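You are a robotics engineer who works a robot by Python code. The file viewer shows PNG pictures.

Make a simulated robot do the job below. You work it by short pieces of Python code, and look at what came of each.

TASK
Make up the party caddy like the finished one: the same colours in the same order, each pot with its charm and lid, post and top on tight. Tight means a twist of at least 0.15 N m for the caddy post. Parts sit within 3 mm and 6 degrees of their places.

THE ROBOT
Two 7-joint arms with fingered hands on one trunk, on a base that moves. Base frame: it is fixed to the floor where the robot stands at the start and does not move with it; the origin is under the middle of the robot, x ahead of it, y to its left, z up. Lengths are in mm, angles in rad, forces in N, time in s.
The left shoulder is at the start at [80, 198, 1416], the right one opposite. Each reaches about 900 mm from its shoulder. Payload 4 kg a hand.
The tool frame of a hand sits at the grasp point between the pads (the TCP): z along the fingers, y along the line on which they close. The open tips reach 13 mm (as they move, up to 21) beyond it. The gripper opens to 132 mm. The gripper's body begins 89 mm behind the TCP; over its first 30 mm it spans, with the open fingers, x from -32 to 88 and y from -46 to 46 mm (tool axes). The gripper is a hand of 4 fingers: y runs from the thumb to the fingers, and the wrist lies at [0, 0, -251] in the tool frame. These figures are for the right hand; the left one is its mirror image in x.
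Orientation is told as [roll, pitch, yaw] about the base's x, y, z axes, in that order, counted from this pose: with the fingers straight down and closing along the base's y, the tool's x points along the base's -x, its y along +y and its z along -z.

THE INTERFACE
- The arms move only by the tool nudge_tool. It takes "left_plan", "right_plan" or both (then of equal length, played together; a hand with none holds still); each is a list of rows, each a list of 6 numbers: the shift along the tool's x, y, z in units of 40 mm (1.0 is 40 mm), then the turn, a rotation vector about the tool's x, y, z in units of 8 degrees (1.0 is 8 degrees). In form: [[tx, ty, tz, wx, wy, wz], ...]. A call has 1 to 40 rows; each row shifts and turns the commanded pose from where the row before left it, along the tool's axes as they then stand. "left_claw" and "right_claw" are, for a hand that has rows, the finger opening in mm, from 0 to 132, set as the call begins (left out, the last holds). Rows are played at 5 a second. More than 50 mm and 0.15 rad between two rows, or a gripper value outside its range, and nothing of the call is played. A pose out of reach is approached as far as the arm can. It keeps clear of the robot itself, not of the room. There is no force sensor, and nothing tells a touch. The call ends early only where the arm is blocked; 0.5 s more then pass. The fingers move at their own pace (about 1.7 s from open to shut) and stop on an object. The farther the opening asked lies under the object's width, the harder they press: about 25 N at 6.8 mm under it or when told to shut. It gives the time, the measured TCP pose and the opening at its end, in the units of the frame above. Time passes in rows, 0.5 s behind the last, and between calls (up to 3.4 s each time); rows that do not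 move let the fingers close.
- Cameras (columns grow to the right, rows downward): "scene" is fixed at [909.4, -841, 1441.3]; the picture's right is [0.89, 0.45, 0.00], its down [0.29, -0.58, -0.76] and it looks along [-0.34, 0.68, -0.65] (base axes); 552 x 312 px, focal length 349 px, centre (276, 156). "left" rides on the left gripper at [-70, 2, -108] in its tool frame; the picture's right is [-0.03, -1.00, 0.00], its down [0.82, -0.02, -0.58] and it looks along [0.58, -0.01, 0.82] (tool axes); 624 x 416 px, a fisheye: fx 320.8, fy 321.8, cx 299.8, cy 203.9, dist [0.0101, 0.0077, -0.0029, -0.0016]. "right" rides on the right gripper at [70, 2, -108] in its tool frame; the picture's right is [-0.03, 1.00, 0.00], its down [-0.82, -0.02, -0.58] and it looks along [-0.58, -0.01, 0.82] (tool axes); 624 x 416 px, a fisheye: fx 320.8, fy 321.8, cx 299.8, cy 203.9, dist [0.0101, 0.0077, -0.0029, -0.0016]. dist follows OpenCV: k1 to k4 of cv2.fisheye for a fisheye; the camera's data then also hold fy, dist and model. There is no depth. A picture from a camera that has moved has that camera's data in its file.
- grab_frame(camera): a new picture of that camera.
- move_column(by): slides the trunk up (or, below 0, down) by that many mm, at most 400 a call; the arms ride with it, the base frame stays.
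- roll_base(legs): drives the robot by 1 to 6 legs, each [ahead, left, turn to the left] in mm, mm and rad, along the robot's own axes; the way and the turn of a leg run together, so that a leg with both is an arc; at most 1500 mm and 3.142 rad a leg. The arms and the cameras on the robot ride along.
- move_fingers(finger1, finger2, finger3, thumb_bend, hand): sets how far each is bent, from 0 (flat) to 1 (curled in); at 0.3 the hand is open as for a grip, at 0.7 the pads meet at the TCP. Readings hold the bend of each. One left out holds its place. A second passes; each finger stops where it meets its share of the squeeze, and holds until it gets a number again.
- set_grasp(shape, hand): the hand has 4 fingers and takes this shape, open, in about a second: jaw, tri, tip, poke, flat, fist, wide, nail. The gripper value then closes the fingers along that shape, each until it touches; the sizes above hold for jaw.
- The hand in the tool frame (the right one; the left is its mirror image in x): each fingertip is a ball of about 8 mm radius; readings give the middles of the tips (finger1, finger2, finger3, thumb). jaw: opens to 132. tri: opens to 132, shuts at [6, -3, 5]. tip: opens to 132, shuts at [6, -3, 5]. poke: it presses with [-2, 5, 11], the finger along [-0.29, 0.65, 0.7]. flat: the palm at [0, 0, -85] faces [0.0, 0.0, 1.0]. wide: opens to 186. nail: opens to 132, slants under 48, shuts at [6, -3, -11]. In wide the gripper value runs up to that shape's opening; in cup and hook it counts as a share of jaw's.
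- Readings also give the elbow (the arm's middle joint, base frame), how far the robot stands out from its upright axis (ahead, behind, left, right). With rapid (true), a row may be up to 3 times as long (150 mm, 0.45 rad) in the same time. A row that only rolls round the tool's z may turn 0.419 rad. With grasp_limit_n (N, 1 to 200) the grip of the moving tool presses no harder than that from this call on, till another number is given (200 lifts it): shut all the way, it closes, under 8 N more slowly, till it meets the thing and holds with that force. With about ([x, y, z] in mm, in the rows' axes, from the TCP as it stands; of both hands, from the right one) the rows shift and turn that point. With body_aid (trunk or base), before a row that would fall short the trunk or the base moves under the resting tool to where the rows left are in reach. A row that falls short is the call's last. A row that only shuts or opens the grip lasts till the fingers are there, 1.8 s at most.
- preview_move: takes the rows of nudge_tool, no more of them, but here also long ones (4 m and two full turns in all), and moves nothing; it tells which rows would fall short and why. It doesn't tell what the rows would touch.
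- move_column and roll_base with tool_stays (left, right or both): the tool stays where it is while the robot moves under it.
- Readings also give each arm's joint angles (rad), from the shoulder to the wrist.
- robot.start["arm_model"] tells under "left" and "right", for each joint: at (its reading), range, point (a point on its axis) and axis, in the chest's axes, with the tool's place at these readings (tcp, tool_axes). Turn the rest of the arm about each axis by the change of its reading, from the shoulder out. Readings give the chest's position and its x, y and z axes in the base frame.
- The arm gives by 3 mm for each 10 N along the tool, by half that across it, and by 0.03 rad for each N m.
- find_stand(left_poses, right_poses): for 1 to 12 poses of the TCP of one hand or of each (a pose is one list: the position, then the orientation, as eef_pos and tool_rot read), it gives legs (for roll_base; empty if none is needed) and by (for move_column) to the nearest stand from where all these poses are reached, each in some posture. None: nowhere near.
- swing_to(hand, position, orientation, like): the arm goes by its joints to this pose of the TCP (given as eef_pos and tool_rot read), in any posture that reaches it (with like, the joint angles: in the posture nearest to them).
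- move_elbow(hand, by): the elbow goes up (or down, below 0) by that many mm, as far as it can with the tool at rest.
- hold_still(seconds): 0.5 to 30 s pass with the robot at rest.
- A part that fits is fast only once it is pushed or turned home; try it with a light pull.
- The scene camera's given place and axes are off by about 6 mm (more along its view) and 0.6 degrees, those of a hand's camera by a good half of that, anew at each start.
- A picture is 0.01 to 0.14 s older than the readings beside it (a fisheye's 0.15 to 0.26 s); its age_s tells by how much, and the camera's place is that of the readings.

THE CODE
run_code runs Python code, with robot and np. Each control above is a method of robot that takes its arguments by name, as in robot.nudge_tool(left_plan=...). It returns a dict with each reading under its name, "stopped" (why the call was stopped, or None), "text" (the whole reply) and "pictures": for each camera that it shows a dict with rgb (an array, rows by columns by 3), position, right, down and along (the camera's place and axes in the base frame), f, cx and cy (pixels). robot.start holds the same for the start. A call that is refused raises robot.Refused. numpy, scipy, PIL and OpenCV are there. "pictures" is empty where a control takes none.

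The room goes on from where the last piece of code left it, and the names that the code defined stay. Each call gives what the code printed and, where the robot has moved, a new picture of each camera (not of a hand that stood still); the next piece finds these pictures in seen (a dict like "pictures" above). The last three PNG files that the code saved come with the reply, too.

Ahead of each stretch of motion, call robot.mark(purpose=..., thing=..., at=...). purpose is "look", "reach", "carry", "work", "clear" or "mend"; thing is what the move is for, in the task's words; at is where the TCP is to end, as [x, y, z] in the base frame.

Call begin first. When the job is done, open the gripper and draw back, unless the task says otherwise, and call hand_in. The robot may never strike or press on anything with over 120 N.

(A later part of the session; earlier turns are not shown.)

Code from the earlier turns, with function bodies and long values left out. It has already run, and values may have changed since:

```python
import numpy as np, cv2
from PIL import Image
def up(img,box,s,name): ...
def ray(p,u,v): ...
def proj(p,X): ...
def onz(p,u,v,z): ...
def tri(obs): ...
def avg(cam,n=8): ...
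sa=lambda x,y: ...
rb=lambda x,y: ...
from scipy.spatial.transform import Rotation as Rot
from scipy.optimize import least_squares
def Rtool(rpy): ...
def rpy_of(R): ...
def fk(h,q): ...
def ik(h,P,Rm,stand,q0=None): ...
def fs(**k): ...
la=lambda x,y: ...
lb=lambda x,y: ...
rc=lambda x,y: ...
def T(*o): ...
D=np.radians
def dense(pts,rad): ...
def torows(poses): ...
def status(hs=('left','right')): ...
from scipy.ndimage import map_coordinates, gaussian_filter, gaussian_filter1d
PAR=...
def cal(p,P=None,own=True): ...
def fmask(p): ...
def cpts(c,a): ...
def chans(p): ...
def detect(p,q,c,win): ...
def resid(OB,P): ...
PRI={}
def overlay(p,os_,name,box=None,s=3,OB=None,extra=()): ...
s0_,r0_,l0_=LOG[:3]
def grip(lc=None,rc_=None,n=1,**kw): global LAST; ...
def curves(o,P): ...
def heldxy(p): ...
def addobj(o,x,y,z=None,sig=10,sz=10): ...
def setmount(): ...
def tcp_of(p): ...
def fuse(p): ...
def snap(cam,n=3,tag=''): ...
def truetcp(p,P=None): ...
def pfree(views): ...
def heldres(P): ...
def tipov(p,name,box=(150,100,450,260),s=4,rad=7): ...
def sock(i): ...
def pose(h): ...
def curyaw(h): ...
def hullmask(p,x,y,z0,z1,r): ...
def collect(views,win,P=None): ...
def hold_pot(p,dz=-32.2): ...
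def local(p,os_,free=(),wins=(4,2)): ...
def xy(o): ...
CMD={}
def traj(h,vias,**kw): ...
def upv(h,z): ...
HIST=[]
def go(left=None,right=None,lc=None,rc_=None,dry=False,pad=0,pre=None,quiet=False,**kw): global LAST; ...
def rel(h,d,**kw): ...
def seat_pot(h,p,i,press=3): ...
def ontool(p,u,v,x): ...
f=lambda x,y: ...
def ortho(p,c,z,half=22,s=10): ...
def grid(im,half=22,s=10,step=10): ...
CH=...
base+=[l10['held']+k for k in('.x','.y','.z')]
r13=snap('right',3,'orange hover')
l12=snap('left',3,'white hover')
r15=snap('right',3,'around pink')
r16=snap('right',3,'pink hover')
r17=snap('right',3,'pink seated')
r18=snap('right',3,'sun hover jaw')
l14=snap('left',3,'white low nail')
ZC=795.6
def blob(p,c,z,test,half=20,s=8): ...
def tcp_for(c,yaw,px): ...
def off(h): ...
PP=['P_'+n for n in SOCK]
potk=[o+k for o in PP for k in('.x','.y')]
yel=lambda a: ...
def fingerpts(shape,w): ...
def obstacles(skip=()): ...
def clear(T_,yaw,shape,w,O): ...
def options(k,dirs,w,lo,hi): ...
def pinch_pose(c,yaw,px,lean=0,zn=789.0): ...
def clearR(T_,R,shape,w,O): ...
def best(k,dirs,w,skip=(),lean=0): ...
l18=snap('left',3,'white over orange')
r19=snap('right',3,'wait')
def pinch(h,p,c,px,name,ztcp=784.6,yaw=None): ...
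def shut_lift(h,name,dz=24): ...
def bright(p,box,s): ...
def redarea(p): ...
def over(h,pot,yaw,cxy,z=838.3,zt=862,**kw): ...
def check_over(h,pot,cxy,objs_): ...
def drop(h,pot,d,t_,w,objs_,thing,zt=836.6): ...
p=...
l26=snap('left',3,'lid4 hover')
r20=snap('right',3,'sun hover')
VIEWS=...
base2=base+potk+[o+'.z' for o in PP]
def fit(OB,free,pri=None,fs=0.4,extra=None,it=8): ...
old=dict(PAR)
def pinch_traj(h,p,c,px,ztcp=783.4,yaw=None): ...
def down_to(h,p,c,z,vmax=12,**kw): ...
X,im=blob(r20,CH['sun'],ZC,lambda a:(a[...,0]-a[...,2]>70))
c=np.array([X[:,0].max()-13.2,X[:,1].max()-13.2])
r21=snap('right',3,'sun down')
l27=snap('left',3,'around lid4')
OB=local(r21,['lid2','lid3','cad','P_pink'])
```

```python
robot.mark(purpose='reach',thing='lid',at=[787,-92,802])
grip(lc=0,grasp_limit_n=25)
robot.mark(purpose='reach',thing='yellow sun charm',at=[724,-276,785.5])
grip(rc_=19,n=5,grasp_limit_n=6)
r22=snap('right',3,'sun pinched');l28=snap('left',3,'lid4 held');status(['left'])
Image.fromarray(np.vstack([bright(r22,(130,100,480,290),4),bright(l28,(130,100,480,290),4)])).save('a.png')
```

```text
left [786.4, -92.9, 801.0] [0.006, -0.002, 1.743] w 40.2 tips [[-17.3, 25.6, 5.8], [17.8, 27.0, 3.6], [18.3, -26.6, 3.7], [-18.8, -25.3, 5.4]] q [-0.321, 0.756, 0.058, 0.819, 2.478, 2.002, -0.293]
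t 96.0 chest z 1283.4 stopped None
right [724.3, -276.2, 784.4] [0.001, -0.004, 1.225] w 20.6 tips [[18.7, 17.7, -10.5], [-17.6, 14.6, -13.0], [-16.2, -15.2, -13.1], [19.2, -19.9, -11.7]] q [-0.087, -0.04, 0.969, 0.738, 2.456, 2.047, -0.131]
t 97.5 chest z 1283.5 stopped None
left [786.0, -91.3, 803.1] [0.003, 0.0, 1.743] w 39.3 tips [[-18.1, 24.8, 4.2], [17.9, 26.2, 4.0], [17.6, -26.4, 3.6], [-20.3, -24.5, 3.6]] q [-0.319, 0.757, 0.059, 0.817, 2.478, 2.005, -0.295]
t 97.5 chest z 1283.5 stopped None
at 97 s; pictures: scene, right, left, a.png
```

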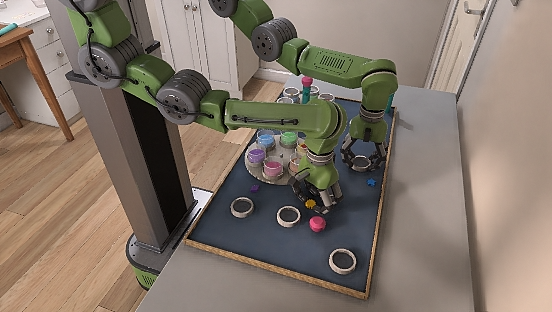

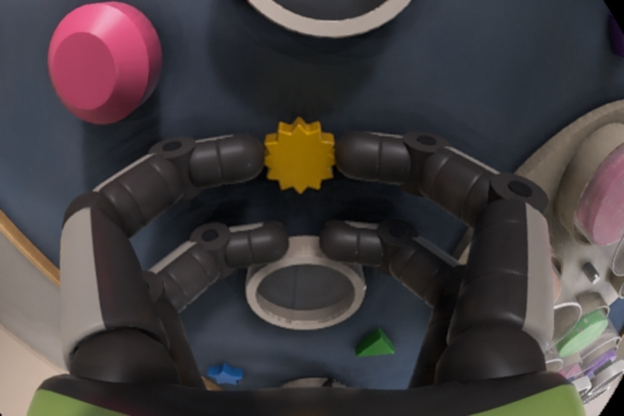

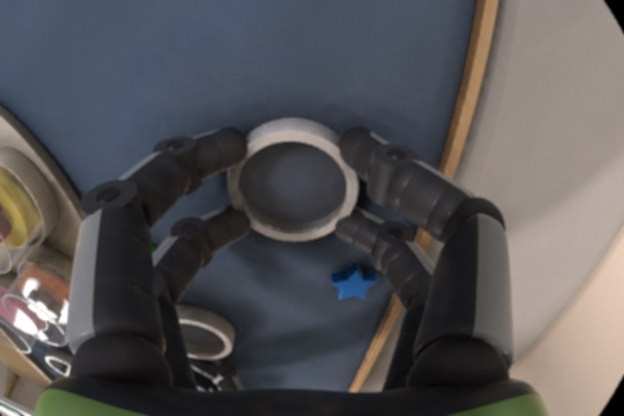

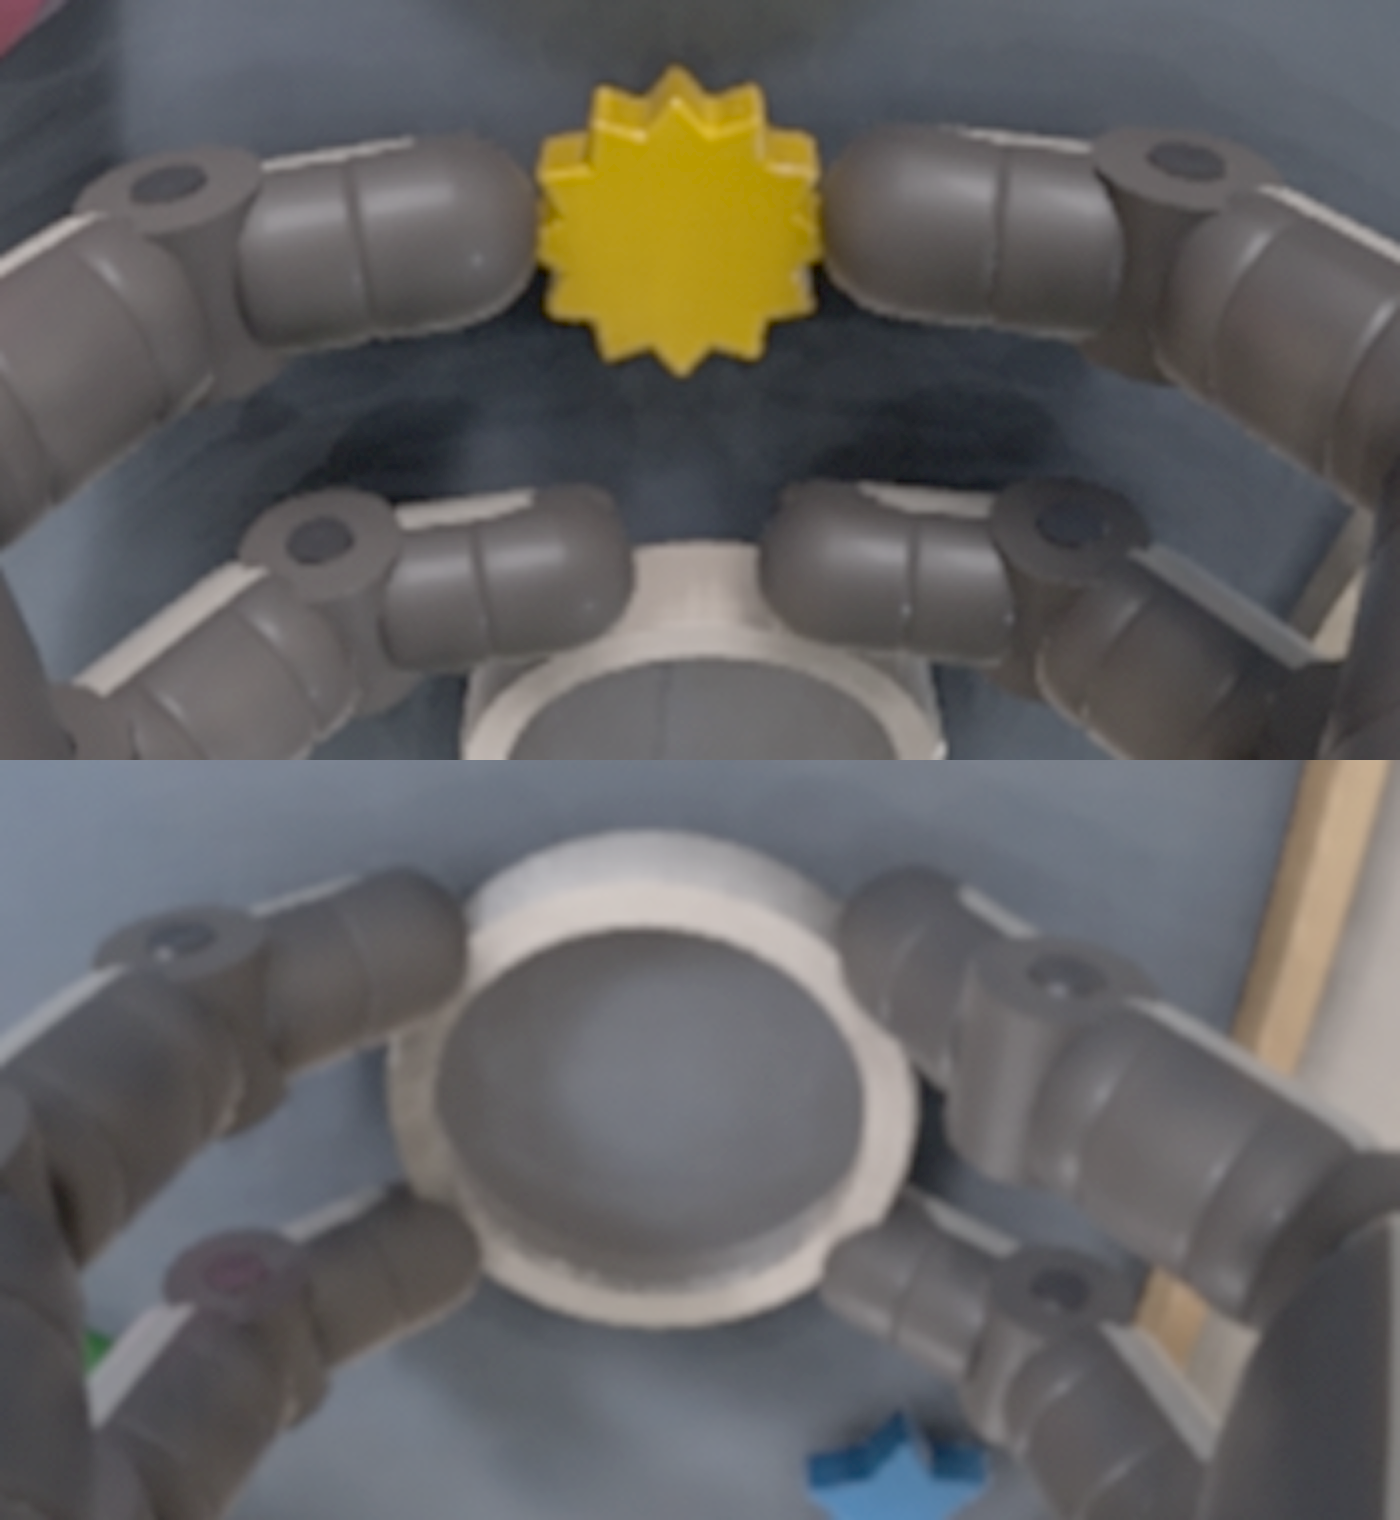

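```python
robot.mark(purpose='carry',thing='yellow sun charm',at=[724,-276,810])
go(rel('left',[0,0,30],vmax=8,acc=3),rel('right',[0,0,26],vmax=7,acc=3))
r23=snap('right',3,'sun lifted');l29=snap('left',3,'lid4 lifted')
Image.fromarray(np.vstack([bright(r23,(130,100,480,290),4),bright(l29,(130,100,480,290),4)])).save('a.png')
```

```text
6 rows; err {'left': [1.8, 1.2, -0.4], 'right': [-1.4, 0.7, -1.3]}
left [787.6, -91.7, 832.1] [0.003, -0.001, 1.743] w 38.8 tips [[-18.1, 24.8, 4.2], [17.9, 26.2, 4.0], [17.6, -26.4, 3.6], [-20.2, -23.9, 4.7]] q [-0.321, 0.724, 0.131, 0.869, 2.403, 2.138, -0.368]
right [723.8, -276.8, 808.2] [0.003, -0.004, 1.225] w 19.9 tips [[17.4, 18.4, -11.1], [-17.6, 14.6, -13.0], [-17.6, -15.0, -11.7], [19.5, -21.0, -10.9]] q [-0.086, -0.065, 1.044, 0.745, 2.407, 2.136, -0.183]
t 99.2 chest z 1283.4 stopped None
at 99 s; pictures: scene, right, left, a.png
```

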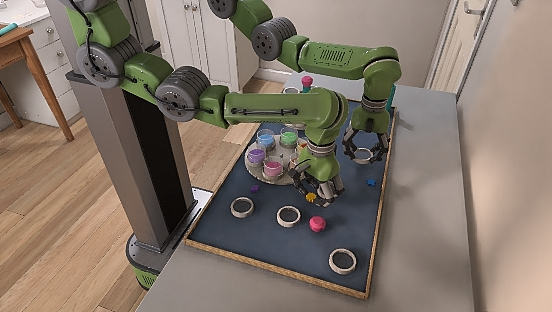

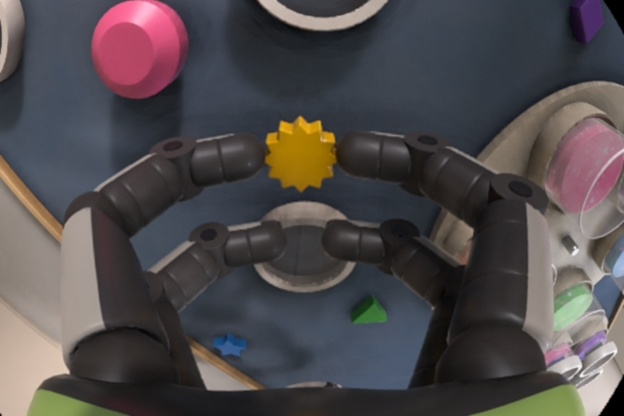

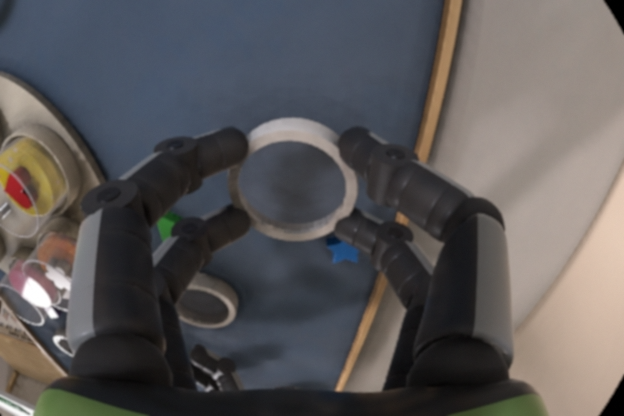

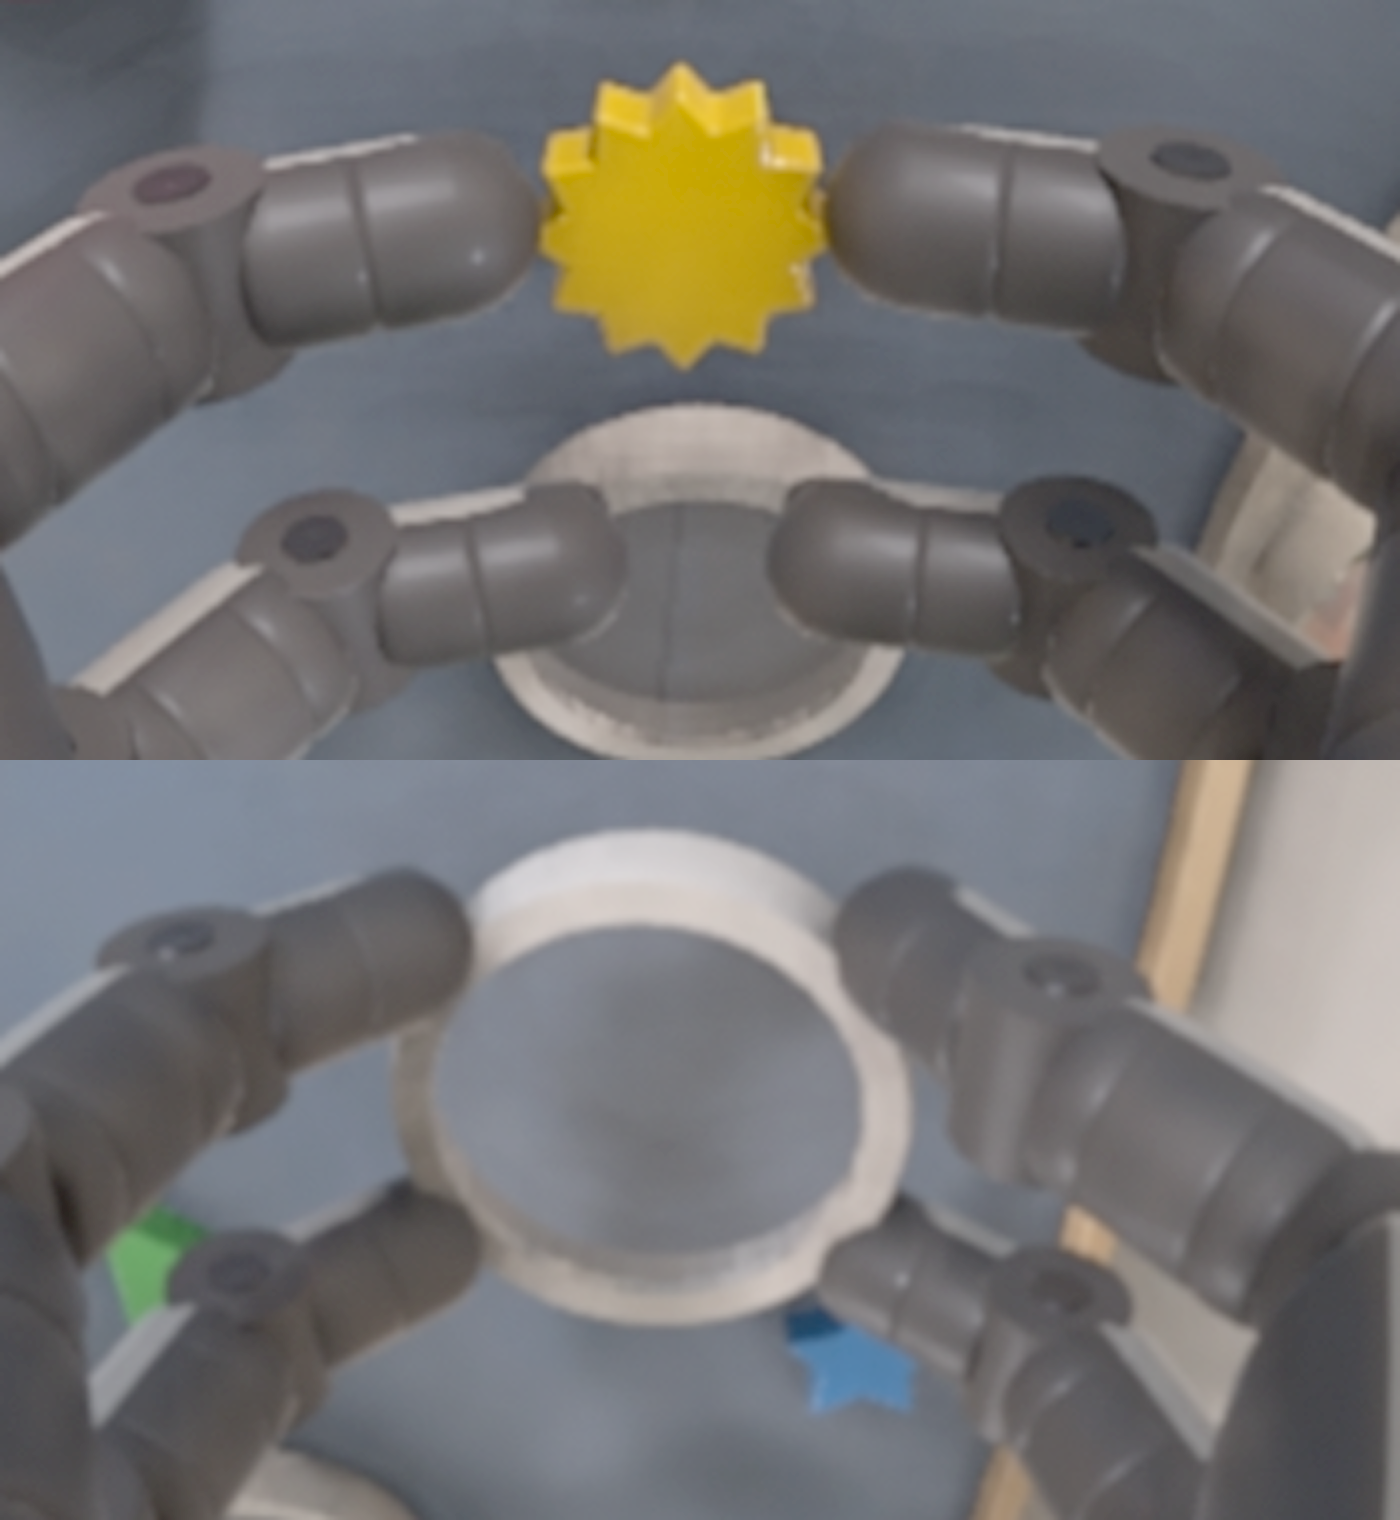

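```python
cxy=(18.3,-1.2)
go(right=over('right','blue',D(68.8),cxy,thing='yellow sun charm',r0=25,r1=40))
OBJ=['cad','P_blue','P_purple','P_pink','P_orange','P_green','ref','rlid2','rlid3']
p,d,t_=check_over('right','blue',cxy,OBJ)
```

```text
PREVIEW right hand would fall short: row 11 (row 11: the arm would meet the other arm; short by 14.0 mm and 0.0 rad; the last pose is in reach with the trunk moved by -50.0 mm; with body_aid the robot looks for a place from which the rows are in reach)
right fingertips at the last pose, as now bent (base frame): [[493.0, -134.0, 850.0], [510.0, -102.0, 852.0], [537.0, -112.0, 851.0], [530.0, -149.0, 850.0]]
Traceback (most recent call last):
  File "code59", line 3, in <module>
    go(right=over('right','blue',D(68.8),cxy,thing='yellow sun charm',r0=25,r1=40))
    ~~^^^^^^^^^^^^^^^^^^^^^^^^^^^^^^^^^^^^^^^^^^^^^^^^^^^^^^^^^^^^^^^^^^^^^^^^^^^^^
  File "code26", line 26, in go
    if 'every row is in reach' not in pv['text']: print('PREVIEW',pv['text']);raise RuntimeError('preview')
                                                                              ^^^^^^^^^^^^^^^^^^^^^^^^^^^^^
RuntimeError: preview
at 99 s; pictures: scene
```

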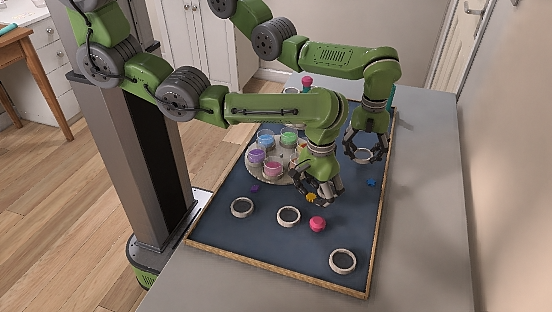

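```python
def lidpose(p,zguess=None):
    """held lid in the tool frame from this picture"""
    t_,R_=truetcp(p);o=f"L_{p['id']}";ks=addobj(o,t_[0],t_[1],t_[2]-3.3 if zguess is None else zguess,sig=3,sz=3);p['held']=o
    for w in(4,2): OB=collect([(p,[o])],w);fit(OB,ks)
    X=np.array([PAR[k] for k in ks]);p['_hm']=hullmask(p,X[0],X[1],X[2]-12.5,X[2]+.5,28.5)
    return o,ks,R_.T@(X-t_),OB
o,ks,lt,OB=lidpose(l29);print('lid top in tool',np.round(lt,1))
overlay(l29,[o],'b.png',(200,100,390,260),5,OB)
yw=D(127.9);t=xy('P_yellow')-(Rtool([0,0,yw])@lt)[:2]
robot.mark(purpose='carry',thing='lid',at=[*t,842])
go(left=traj('left',[upv('left',870),[*t,870],[*t,858]],yaw=yw,rad=[(30,40),(30,11)],rot=(15,-25),vmax=36,acc=10))
l30=snap('left',3,'lid over yellow')
```

```text
lid top in tool [0.3 1.1 2.2]
9 rows; err {'left': [2.1, -1.5, 0.7]}
left [634.6, -125.7, 858.7] [0.0, -0.006, 2.232] w 0.0 tips [[-16.9, 6.4, 5.8], [17.4, 4.9, 5.3], [18.1, -4.6, 4.4], [-17.7, -4.7, 5.1]] q [-0.466, 0.066, 0.585, 1.391, 1.902, 2.796, -0.232]
t 101.7 chest z 1283.4 stopped None
at 102 s; pictures: scene, left, b.png
```

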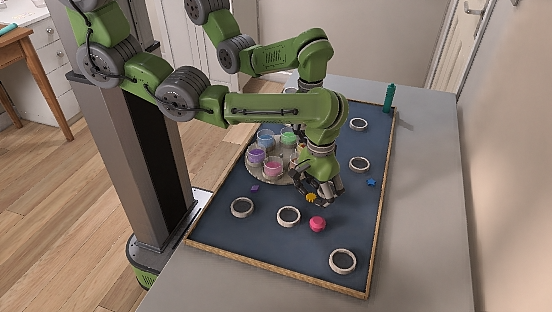

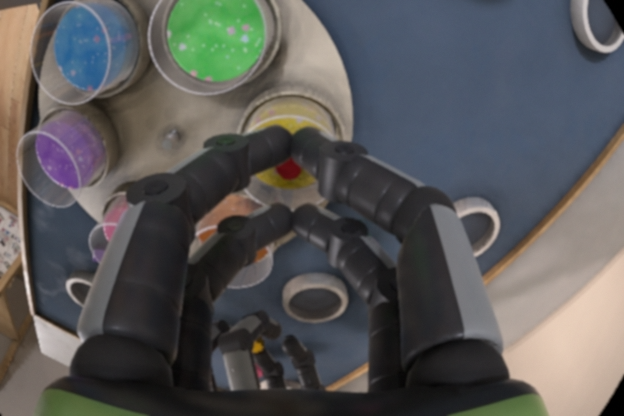

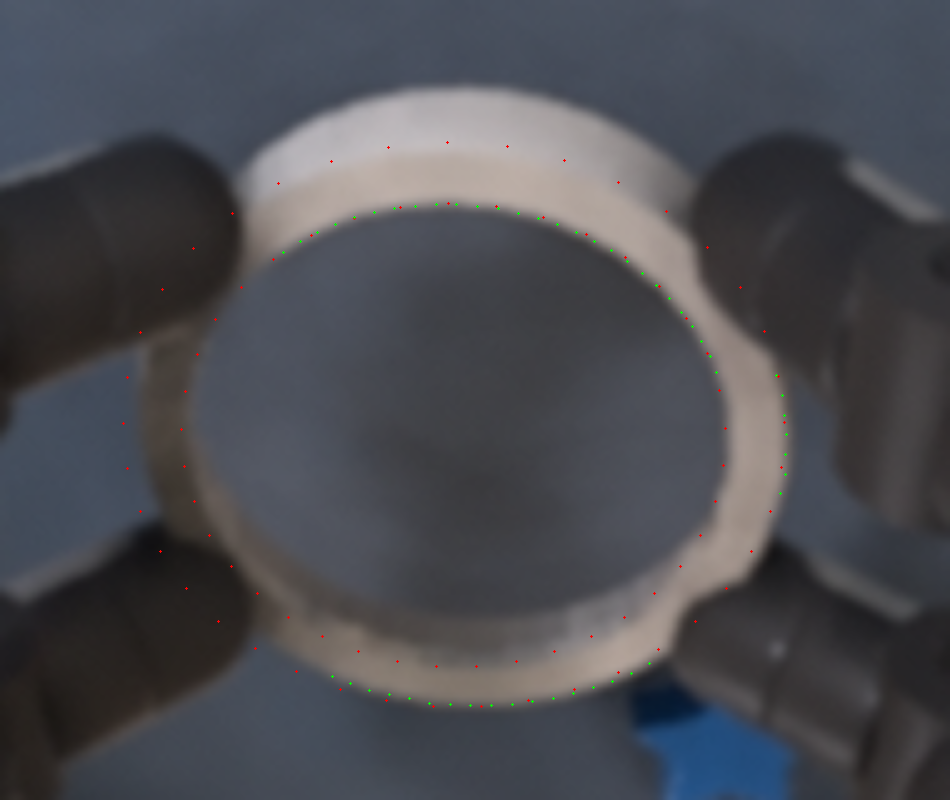

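```python
s5=snap('scene',4);r24=snap('right',3,'sun wait')
local(l30,['cad','P_green','P_blue','P_purple','lid6'])
for o in('lid3','lid4'): PRI[o+'.x']=(PAR[o+'.x'],20);PRI[o+'.y']=(PAR[o+'.y'],20)
VIEWS=[(p,[o for o in os_ if o not in('lid3','lid4')]) for p,os_ in VIEWS]
print(xy('lid3'),xy('lid4'))
V=[(s5,['lid4']),(l30,['lid3','lid4'])]
for w in(6,3,2): OB=collect(V,w);fit(OB,['lid3.x','lid3.y','lid4.x','lid4.y'],fs=.4 if w<3 else 1)
print(xy('lid3'),xy('lid4'))
a=cv2.resize(s0_['rgb'][145:195,335:390],None,fx=10,fy=10,interpolation=cv2.INTER_CUBIC);b=cv2.resize(s5['rgb'][145:195,335:390],None,fx=10,fy=10,interpolation=cv2.INTER_CUBIC)
Image.fromarray(np.hstack([a,b])).save('a.png')
overlay(l30,['lid3','lid4'],'b.png',(260,180,520,340),4,OB)
```

```text
[ 741.97867829 -230.32762219] [787.15781637 -91.86724589]
[ 740.48301677 -228.40168867] [784.60725694 -97.79238004]
at 102 s; pictures: a.png, b.png
```

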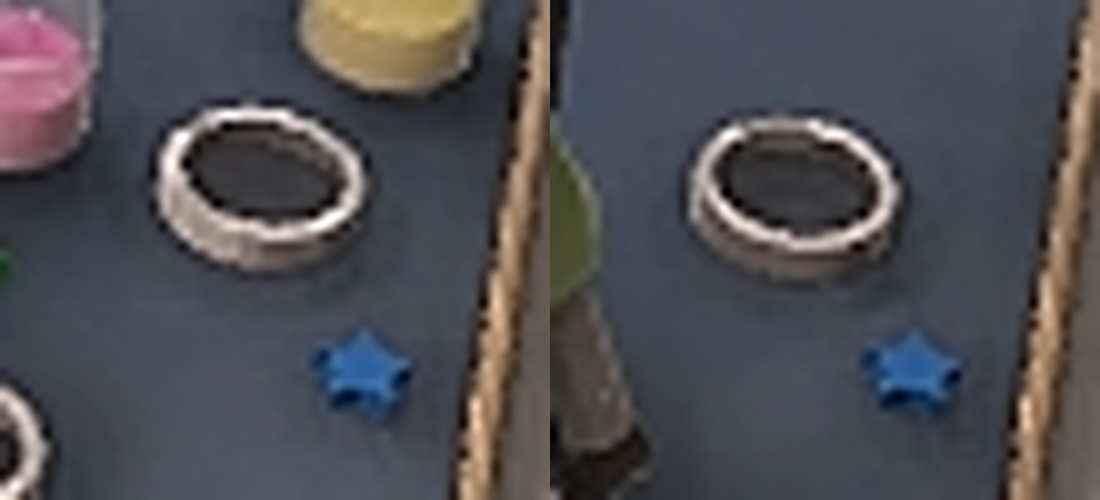

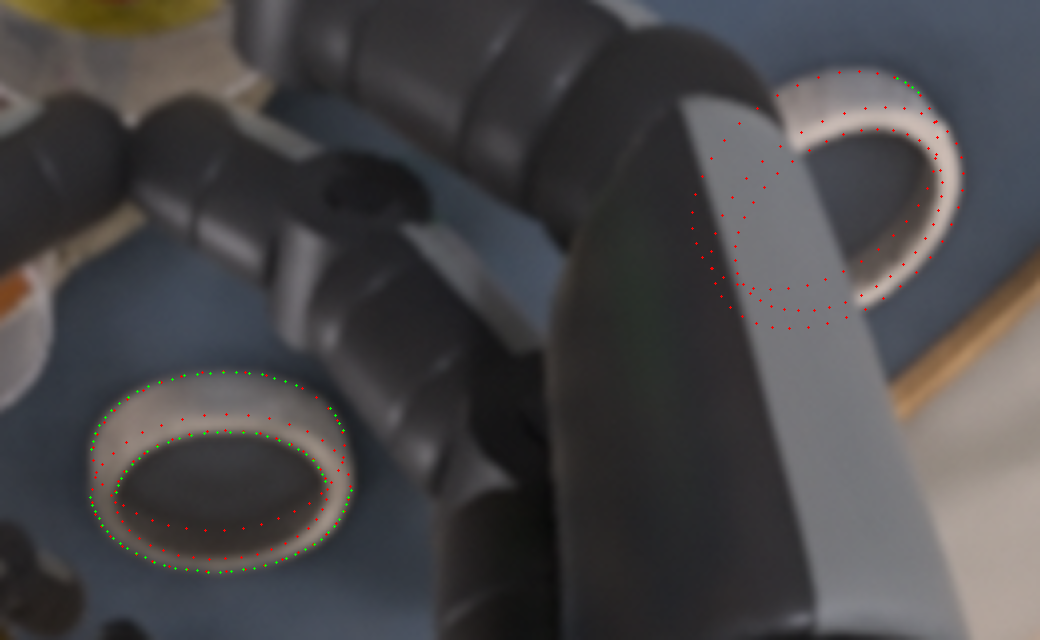

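```python
l=xy('lid4')
robot.mark(purpose='mend',thing='lid',at=[*l,800.5])
go(left=traj('left',[[*(l+[-1,0]),862],[*(l+[-1,0]),826]],yaw=D(120),rad=[(60,30)],vmax=36,acc=11),lc=62)
l31=snap('left',3,'lid4 hover 2')
OB=local(l31,['lid4','lid3','lid6','cad'],['lid4.x','lid4.y']);print(xy('lid4'),np.round(truetcp(l31)[0],1))
overlay(l31,['lid4'],'a.png',(200,70,390,240),5,OB)
Image.fromarray(np.hstack([bright(l27,(215,105,375,250),5),bright(l31,(215,80,375,225),5)])).save('b.png')
```

```text
8 rows; err {'left': [1.3, 0.9, -0.3]}
left [784.9, -96.9, 825.7] [0.003, -0.005, 2.094] w 61.9 tips [[-17.8, 39.1, 6.3], [18.2, 39.5, 4.8], [17.2, -37.7, 4.7], [-18.6, -38.8, 5.8]] q [-0.332, 0.744, 0.072, 0.895, 2.407, 2.124, -0.002]
t 103.7 chest z 1283.4 stopped None
[784.59230395 -98.03288362] [785.5 -96.5 826.9]
at 104 s; pictures: scene, left, a.png, b.png
```

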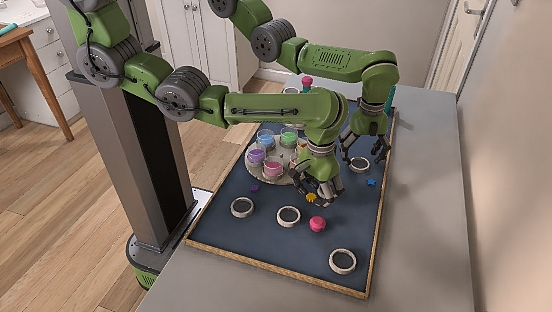

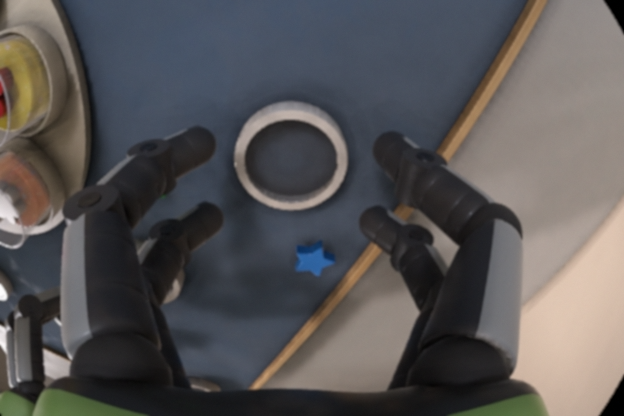

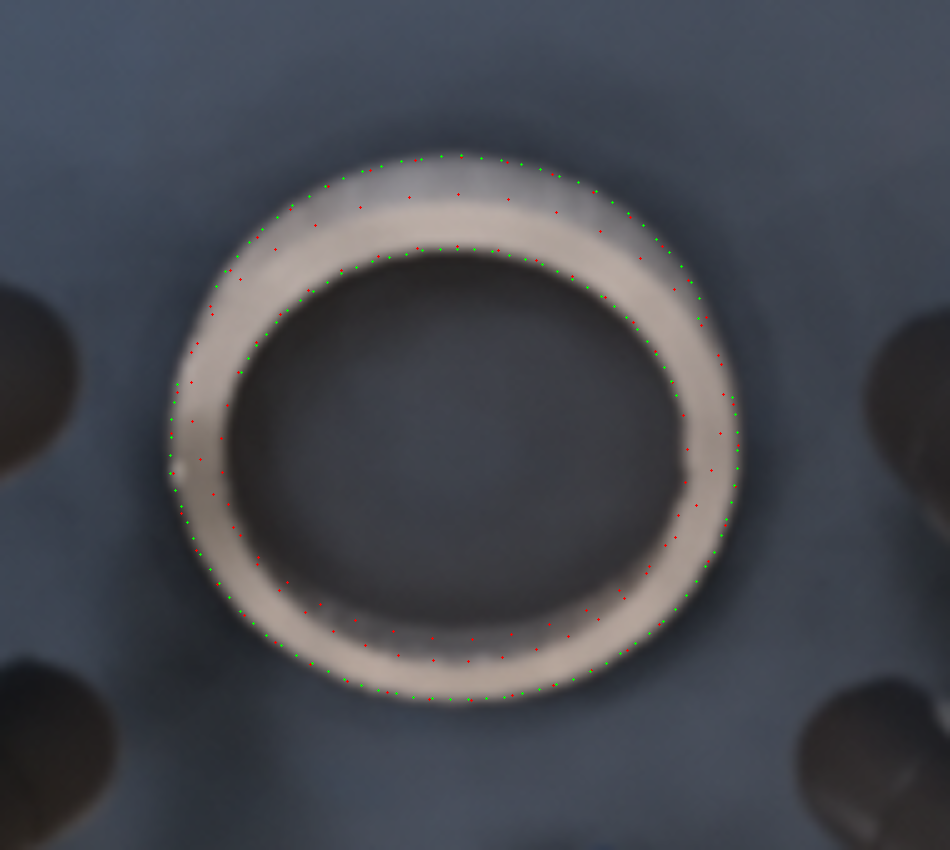

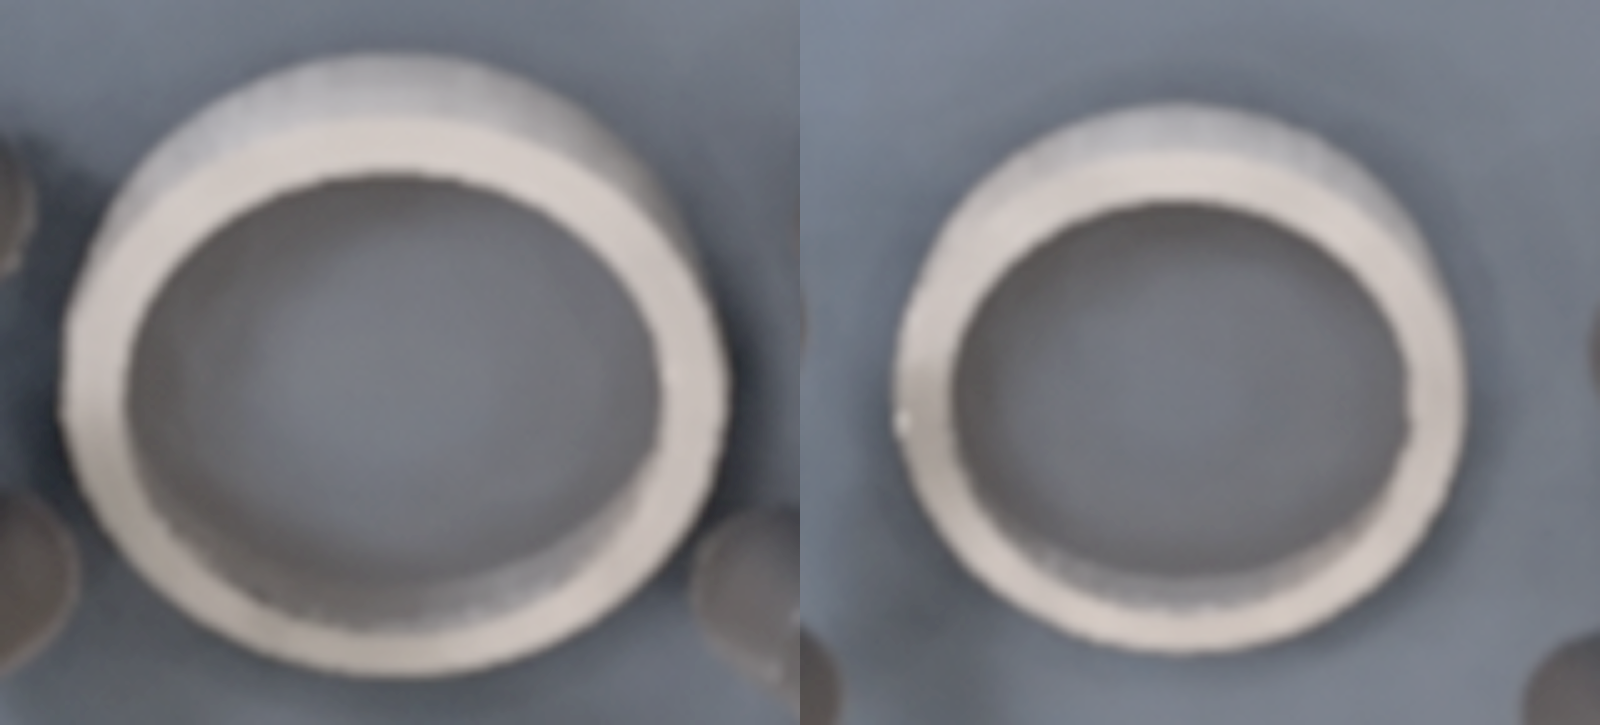

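```python
robot.mark(purpose='mend',thing='lid',at=[*xy('lid4'),800])
go(left=down_to('left',l31,xy('lid4'),798.3,vmax=9))
l32=snap('left',2,'around lid4 2');local(l32,['lid4']);print(np.round(truetcp(l32)[0],1))
grip(lc=0,n=3,grasp_limit_n=12)
l33=snap('left',2,'lid4 gripped 2')
robot.mark(purpose='carry',thing='lid',at=[*xy('lid4'),826])
go(left=rel('left',[0,0,28],vmax=9,acc=4))
l34=snap('left',3,'lid4 lifted 2')
Image.fromarray(np.hstack([bright(p,(205,105,385,260),3) for p in(l32,l33,l34)])).save('a.png')
```

```text
left shift [ -1.   -1.6 -28.6]
5 rows; err {'left': [3.2, 0.9, 4.8]}
left [785.9, -98.5, 802.2] [0.001, -0.002, 2.093] w 62.2 tips [[-18.4, 39.7, 4.8], [18.2, 39.5, 4.8], [17.5, -38.6, 4.8], [-18.6, -38.8, 5.8]] q [-0.333, 0.771, 0.019, 0.845, 2.475, 2.005, 0.068]
t 105.0 chest z 1283.7 stopped None
[785.8 -98.4 802.5]
left [784.1, -99.7, 801.1] [0.008, 0.001, 2.091] w 31.7 tips [[-17.9, 27.6, 3.7], [18.3, 33.4, 4.0], [18.0, -23.8, 3.5], [-19.0, -13.5, 4.5]] q [-0.332, 0.773, 0.017, 0.843, 2.484, 2.004, 0.065]
t 107.6 chest z 1283.6 stopped None
5 rows; err {'left': [0.9, -0.4, -1.2]}
left [783.6, -99.8, 824.2] [0.0, -0.005, 2.093] w 31.1 tips [[-18.1, 27.4, 4.6], [17.9, 33.9, 4.6], [17.4, -25.0, 3.2], [-18.2, -14.8, 3.9]] q [-0.335, 0.735, 0.079, 0.901, 2.407, 2.122, 0.003]
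t 108.9 chest z 1283.1 stopped None
at 109 s; pictures: scene, left, a.png
```

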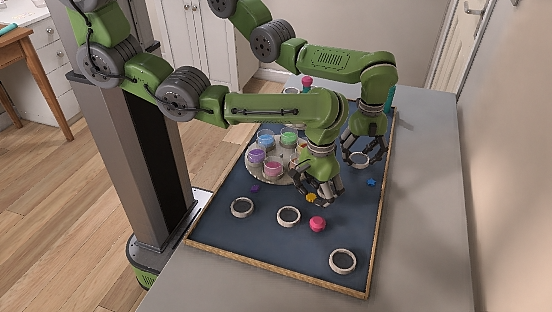

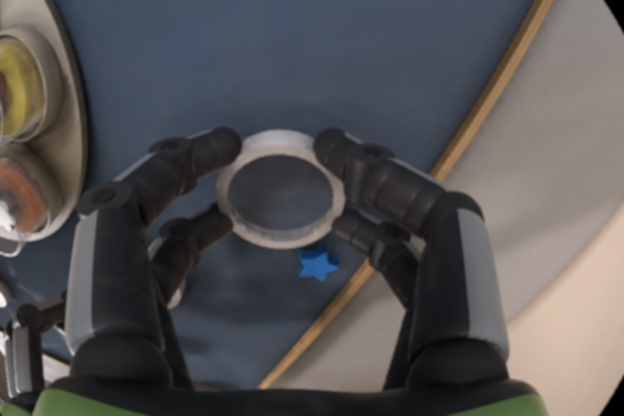

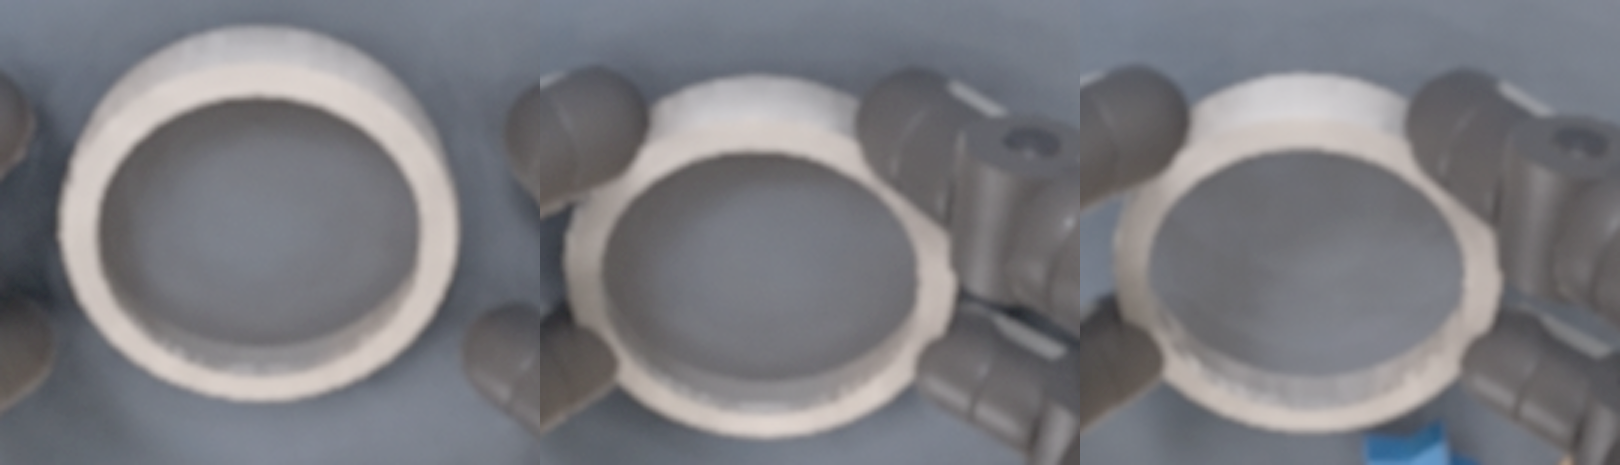

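```python
def lid6dof(p,x0=(0,0,3,0,0),show=None,wins=(6,3,2),box=(195,95,395,270)):
    """held lid pose in the tool frame: top centre xyz, tilt about tool x, y (deg)"""
    q=cal(p,own=False);t,R=p['t'],p['R'];g,sat,_=chans(p);h=p['cam']
    m=np.zeros(g.shape,np.uint8)
    for tip in p['r'][h+'_fingertips']:
        tip=np.array(tip);sg=np.sign(tip[1])
        for u in np.linspace(0,1,6):
            X=t+R@(tip+u*np.array([0,sg*18,-12 if tip[2]>-5 else -6]));uv=proj(q,X)[0];cv2.circle(m,(int(uv[0]),int(uv[1])),int((8.3+2*u)/np.linalg.norm(X-q['position'])*330+2),1,-1)
    cs=[(PAR['lidRo']-.15,0.4,'far',1),(PAR['lidRo'],PAR['lidH'],'near',1),(PAR['lidRi'],0,'near',-1)]
    def pts(x,c,a):
        Rl=Rot.from_rotvec([D(x[3]),D(x[4]),0]).as_matrix();return t+(np.array(x[:3])+np.c_[c[0]*np.cos(a),c[0]*np.sin(a),np.full(len(a),c[1])]@Rl.T)@R.T
    x=np.array(x0,float);camt=R.T@(q['position']-t)
    for win in wins:
        ob=[]
        for c in cs:
            a=np.linspace(0,2*np.pi,140,endpoint=False);face=np.cos(a)*(camt[0]-x[0])+np.sin(a)*(camt[1]-x[1])-c[0]
            a=a[face>4] if c[2]=='near' else a[face<-4]
            uv=proj(q,pts(x,c,a));tg=proj(q,pts(x,c,a+.01))-uv;tg/=np.linalg.norm(tg,axis=1)[:,None];N=np.c_[tg[:,1],-tg[:,0]];N*=np.sign(((uv-proj(q,pts(x,(0,c[1]),a)))*N).sum(1))[:,None]
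            s=np.arange(-win-3,win+3.01,.25);rows=[]
            for i in range(len(a)):
                if m[int(uv[i,1]),int(uv[i,0])]: continue
                pr=np.mean([map_coordinates(g,[uv[i,1]+s*N[i,1]+k*tg[i,1],uv[i,0]+s*N[i,0]+k*tg[i,0]],order=1) for k in(-1,0,1)],0)
                e=-c[3]*gaussian_filter1d(pr,2.5,order=1)*4;seg=e[12:-12];j=np.argmax(seg)
                if j in(0,len(seg)-1) or seg[j]<3.5: continue
                j+=12;off_=s[j]+.125*(e[j-1]-e[j+1])/(e[j-1]-2*e[j]+e[j+1]);rows.append((a[i],*(uv[i]+off_*N[i]),*N[i]))
            if rows: ob.append((c,np.array(rows)))
        f=lambda x:np.r_[np.concatenate([((proj(q,pts(x,c,d[:,0]))-d[:,1:3])*d[:,3:]).sum(1)+.2*c[3] for c,d in ob]),(x[3:]-0)/6,(x[2]-x0[2])/4]
        r_=least_squares(f,x,loss='cauchy',f_scale=.4 if win<3 else 1);x=r_.x
    x0_,y0_,x1_,y1_=box;im=bright(p,box,4);tf=lambda uv:((uv-[x0_,y0_]+.5)*4-.5).round().astype(int)
    for c,d in ob:
        for u in tf(proj(q,pts(x,c,np.linspace(0,6.28,60)))): cv2.circle(im,tuple(map(int,u)),1,(255,0,0),-1)
        for u in tf(d[:,1:3]): cv2.circle(im,tuple(map(int,u)),1,(0,255,0),-1)
    if show: Image.fromarray(im).save(show)
    print('lid in tool',np.round(x,1),'n',[len(d) for c,d in ob],'res',round(float(np.median(abs(r_.fun))),2));return x,im
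ims=[]
for p,x0 in[(l27,(0,0,3,0,0)),(l28,(0,0,3,0,0)),(l29,(0,0,3,0,0)),(l32,(0,0,3,0,0)),(l33,(5,5,3,0,0)),(l34,(5,5,3,0,0))]: ims.append(lid6dof(p,x0)[1])
Image.fromarray(np.hstack(ims[-2:])).save('a.png')
```

```text
lid in tool [-0.4 -0.1  2.2  0.1 -0. ] n [75, 43, 53] res 0.13
lid in tool [ 0.2  0.5  1.5  2.6 -0.4] n [55, 32, 46] res 0.09
lid in tool [ 0.2  0.8  2.   4.1 -0.1] n [42, 31, 43] res 0.09
lid in tool [-1.3  0.9  2.2 -0.1 -0.1] n [85, 49, 52] res 0.13
lid in tool [ 5.2  6.2  0.3 -0.8 -1.2] n [55, 21, 54] res 0.09
lid in tool [ 5.2  5.3  1.1 -0.7 -1.8] n [52, 23, 54] res 0.1
at 109 s; pictures: a.png
```

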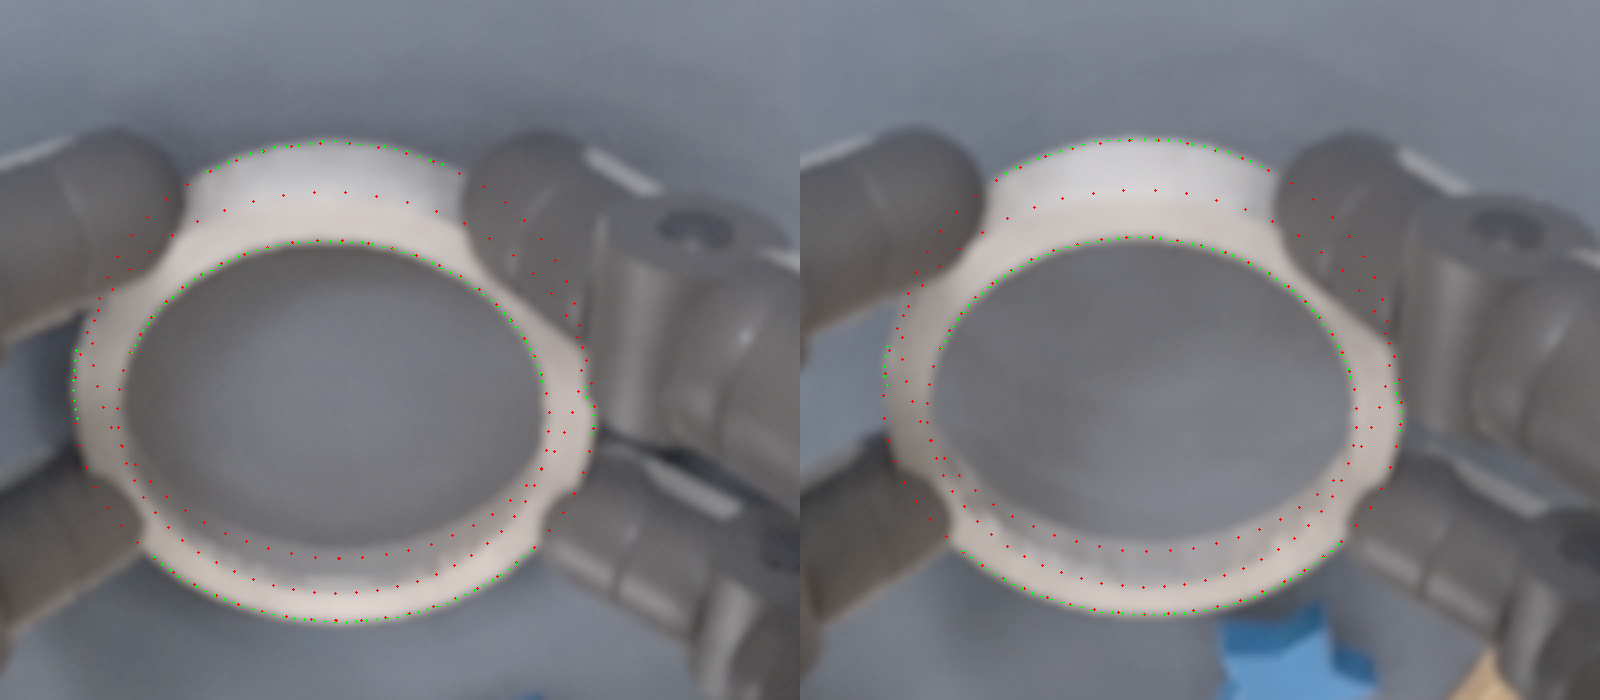

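```python
lt=np.array([5.2,5.3,1.1])
yw=D(127.9);t=xy('P_yellow')-(Rtool([0,0,yw])@lt)[:2]-[1.5,0]
robot.mark(purpose='carry',thing='lid',at=[*t,840])
go(left=traj('left',[upv('left',866),[*t,866],[*t,856]],yaw=yw,rad=[(30,40),(30,10)],rot=(15,-25),vmax=32,acc=9))
l35=snap('left',3,'lid over yellow 2')
x,_=lid6dof(l35,(5,5,1,0,0),'a.png')
```

```text
9 rows; err {'left': [-0.3, -0.9, -2.2]}
left [631.0, -118.6, 853.8] [0.0, -0.005, 2.235] w 30.9 tips [[-19.1, 27.6, 4.9], [17.9, 33.9, 4.6], [18.0, -25.2, 2.6], [-18.2, -14.8, 3.9]] q [-0.456, 0.052, 0.578, 1.408, 1.908, 2.789, -0.236]
t 111.2 chest z 1283.1 stopped None
lid in tool [ 5.1  4.7  0.8 -1.1 -3. ] n [54, 21, 37] res 0.19
at 111 s; pictures: scene, left, a.png
```

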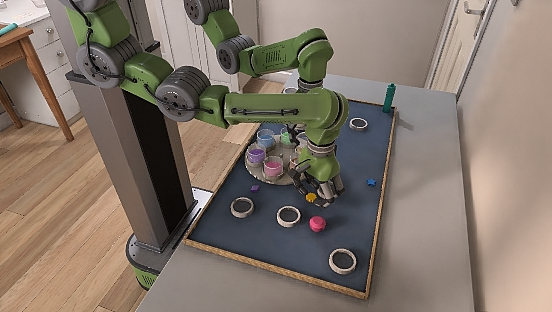

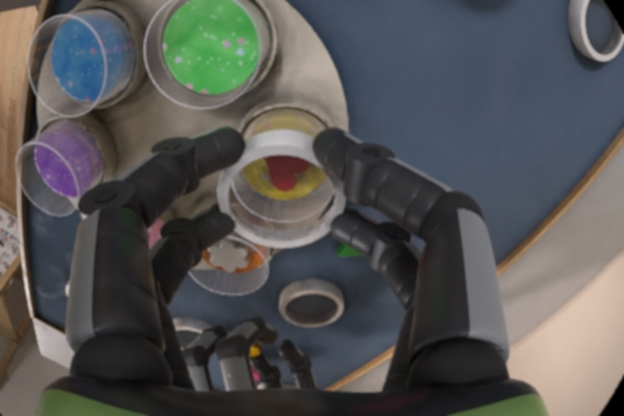

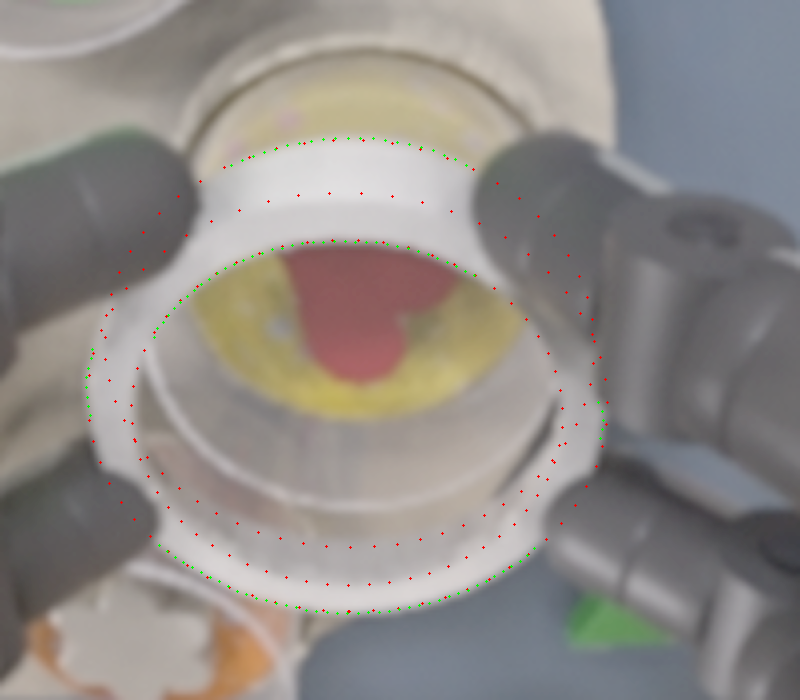

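```python
def lidmask(p,x):
    q=cal(p,own=False);a=np.linspace(0,6.283,60);Rl=Rot.from_rotvec([D(x[3]),D(x[4]),0]).as_matrix()
    def poly(r,z): return proj(q,p['t']+(np.array(x[:3])+np.c_[r*np.cos(a),r*np.sin(a),np.full(60,z)]@Rl.T)@p['R'].T).astype(np.int32)
    m=np.zeros(p['rgb'].shape[:2],np.uint8);cv2.fillConvexPoly(m,cv2.convexHull(np.vstack([poly(28.3,0),poly(28.3,12)])),1)
    w1=np.zeros_like(m);cv2.fillConvexPoly(w1,poly(21.3,0),1);w2=np.zeros_like(m);cv2.fillConvexPoly(w2,poly(24,11.6),1)
    m[(w1&w2)>0]=0;p['_hm']=m
def lid_vs_pot(p,x,pot,others):
    lidmask(p,x);o='P_'+pot
    PRI[o+'.x']=(PAR[o+'.x'],.6);PRI[o+'.y']=(PAR[o+'.y'],.6)
    OB=local(p,[o]+others,[o+'.x',o+'.y'],wins=(4,2,2));t_,R_=truetcp(p)
    Rl=R_@Rot.from_rotvec([D(x[3]),D(x[4]),0]).as_matrix();top=t_+R_@x[:3];bot=top+Rl[:,2]*11.6
    print('pot',np.round(xy(o),1),'lid top',np.round(top,1),'bottom',np.round(bot,1),'tilt deg',np.round(np.degrees(Rl[:2,2]),1),'n',[(b[1],len(b[3])) for b in OB if b[1]==o],'tcp',np.round(t_,1))
    overlay(p,[o],'b.png',(195,95,395,270),4,OB)
    return t_,R_,top,Rl
t_,R_,top,Rl=lid_vs_pot(l35,x,'yellow',['cad','P_green','P_blue','P_purple','lid6'])
```

```text
pot [ 631.3 -124.9] lid top [ 631.  -124.7  855.4] bottom [ 630.5 -124.3  843.8] tilt deg [-2.8  2. ] n [('P_yellow', 39), ('P_yellow', 36)] tcp [ 631.6 -117.8  856.2]
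at 111 s; pictures: b.png
```

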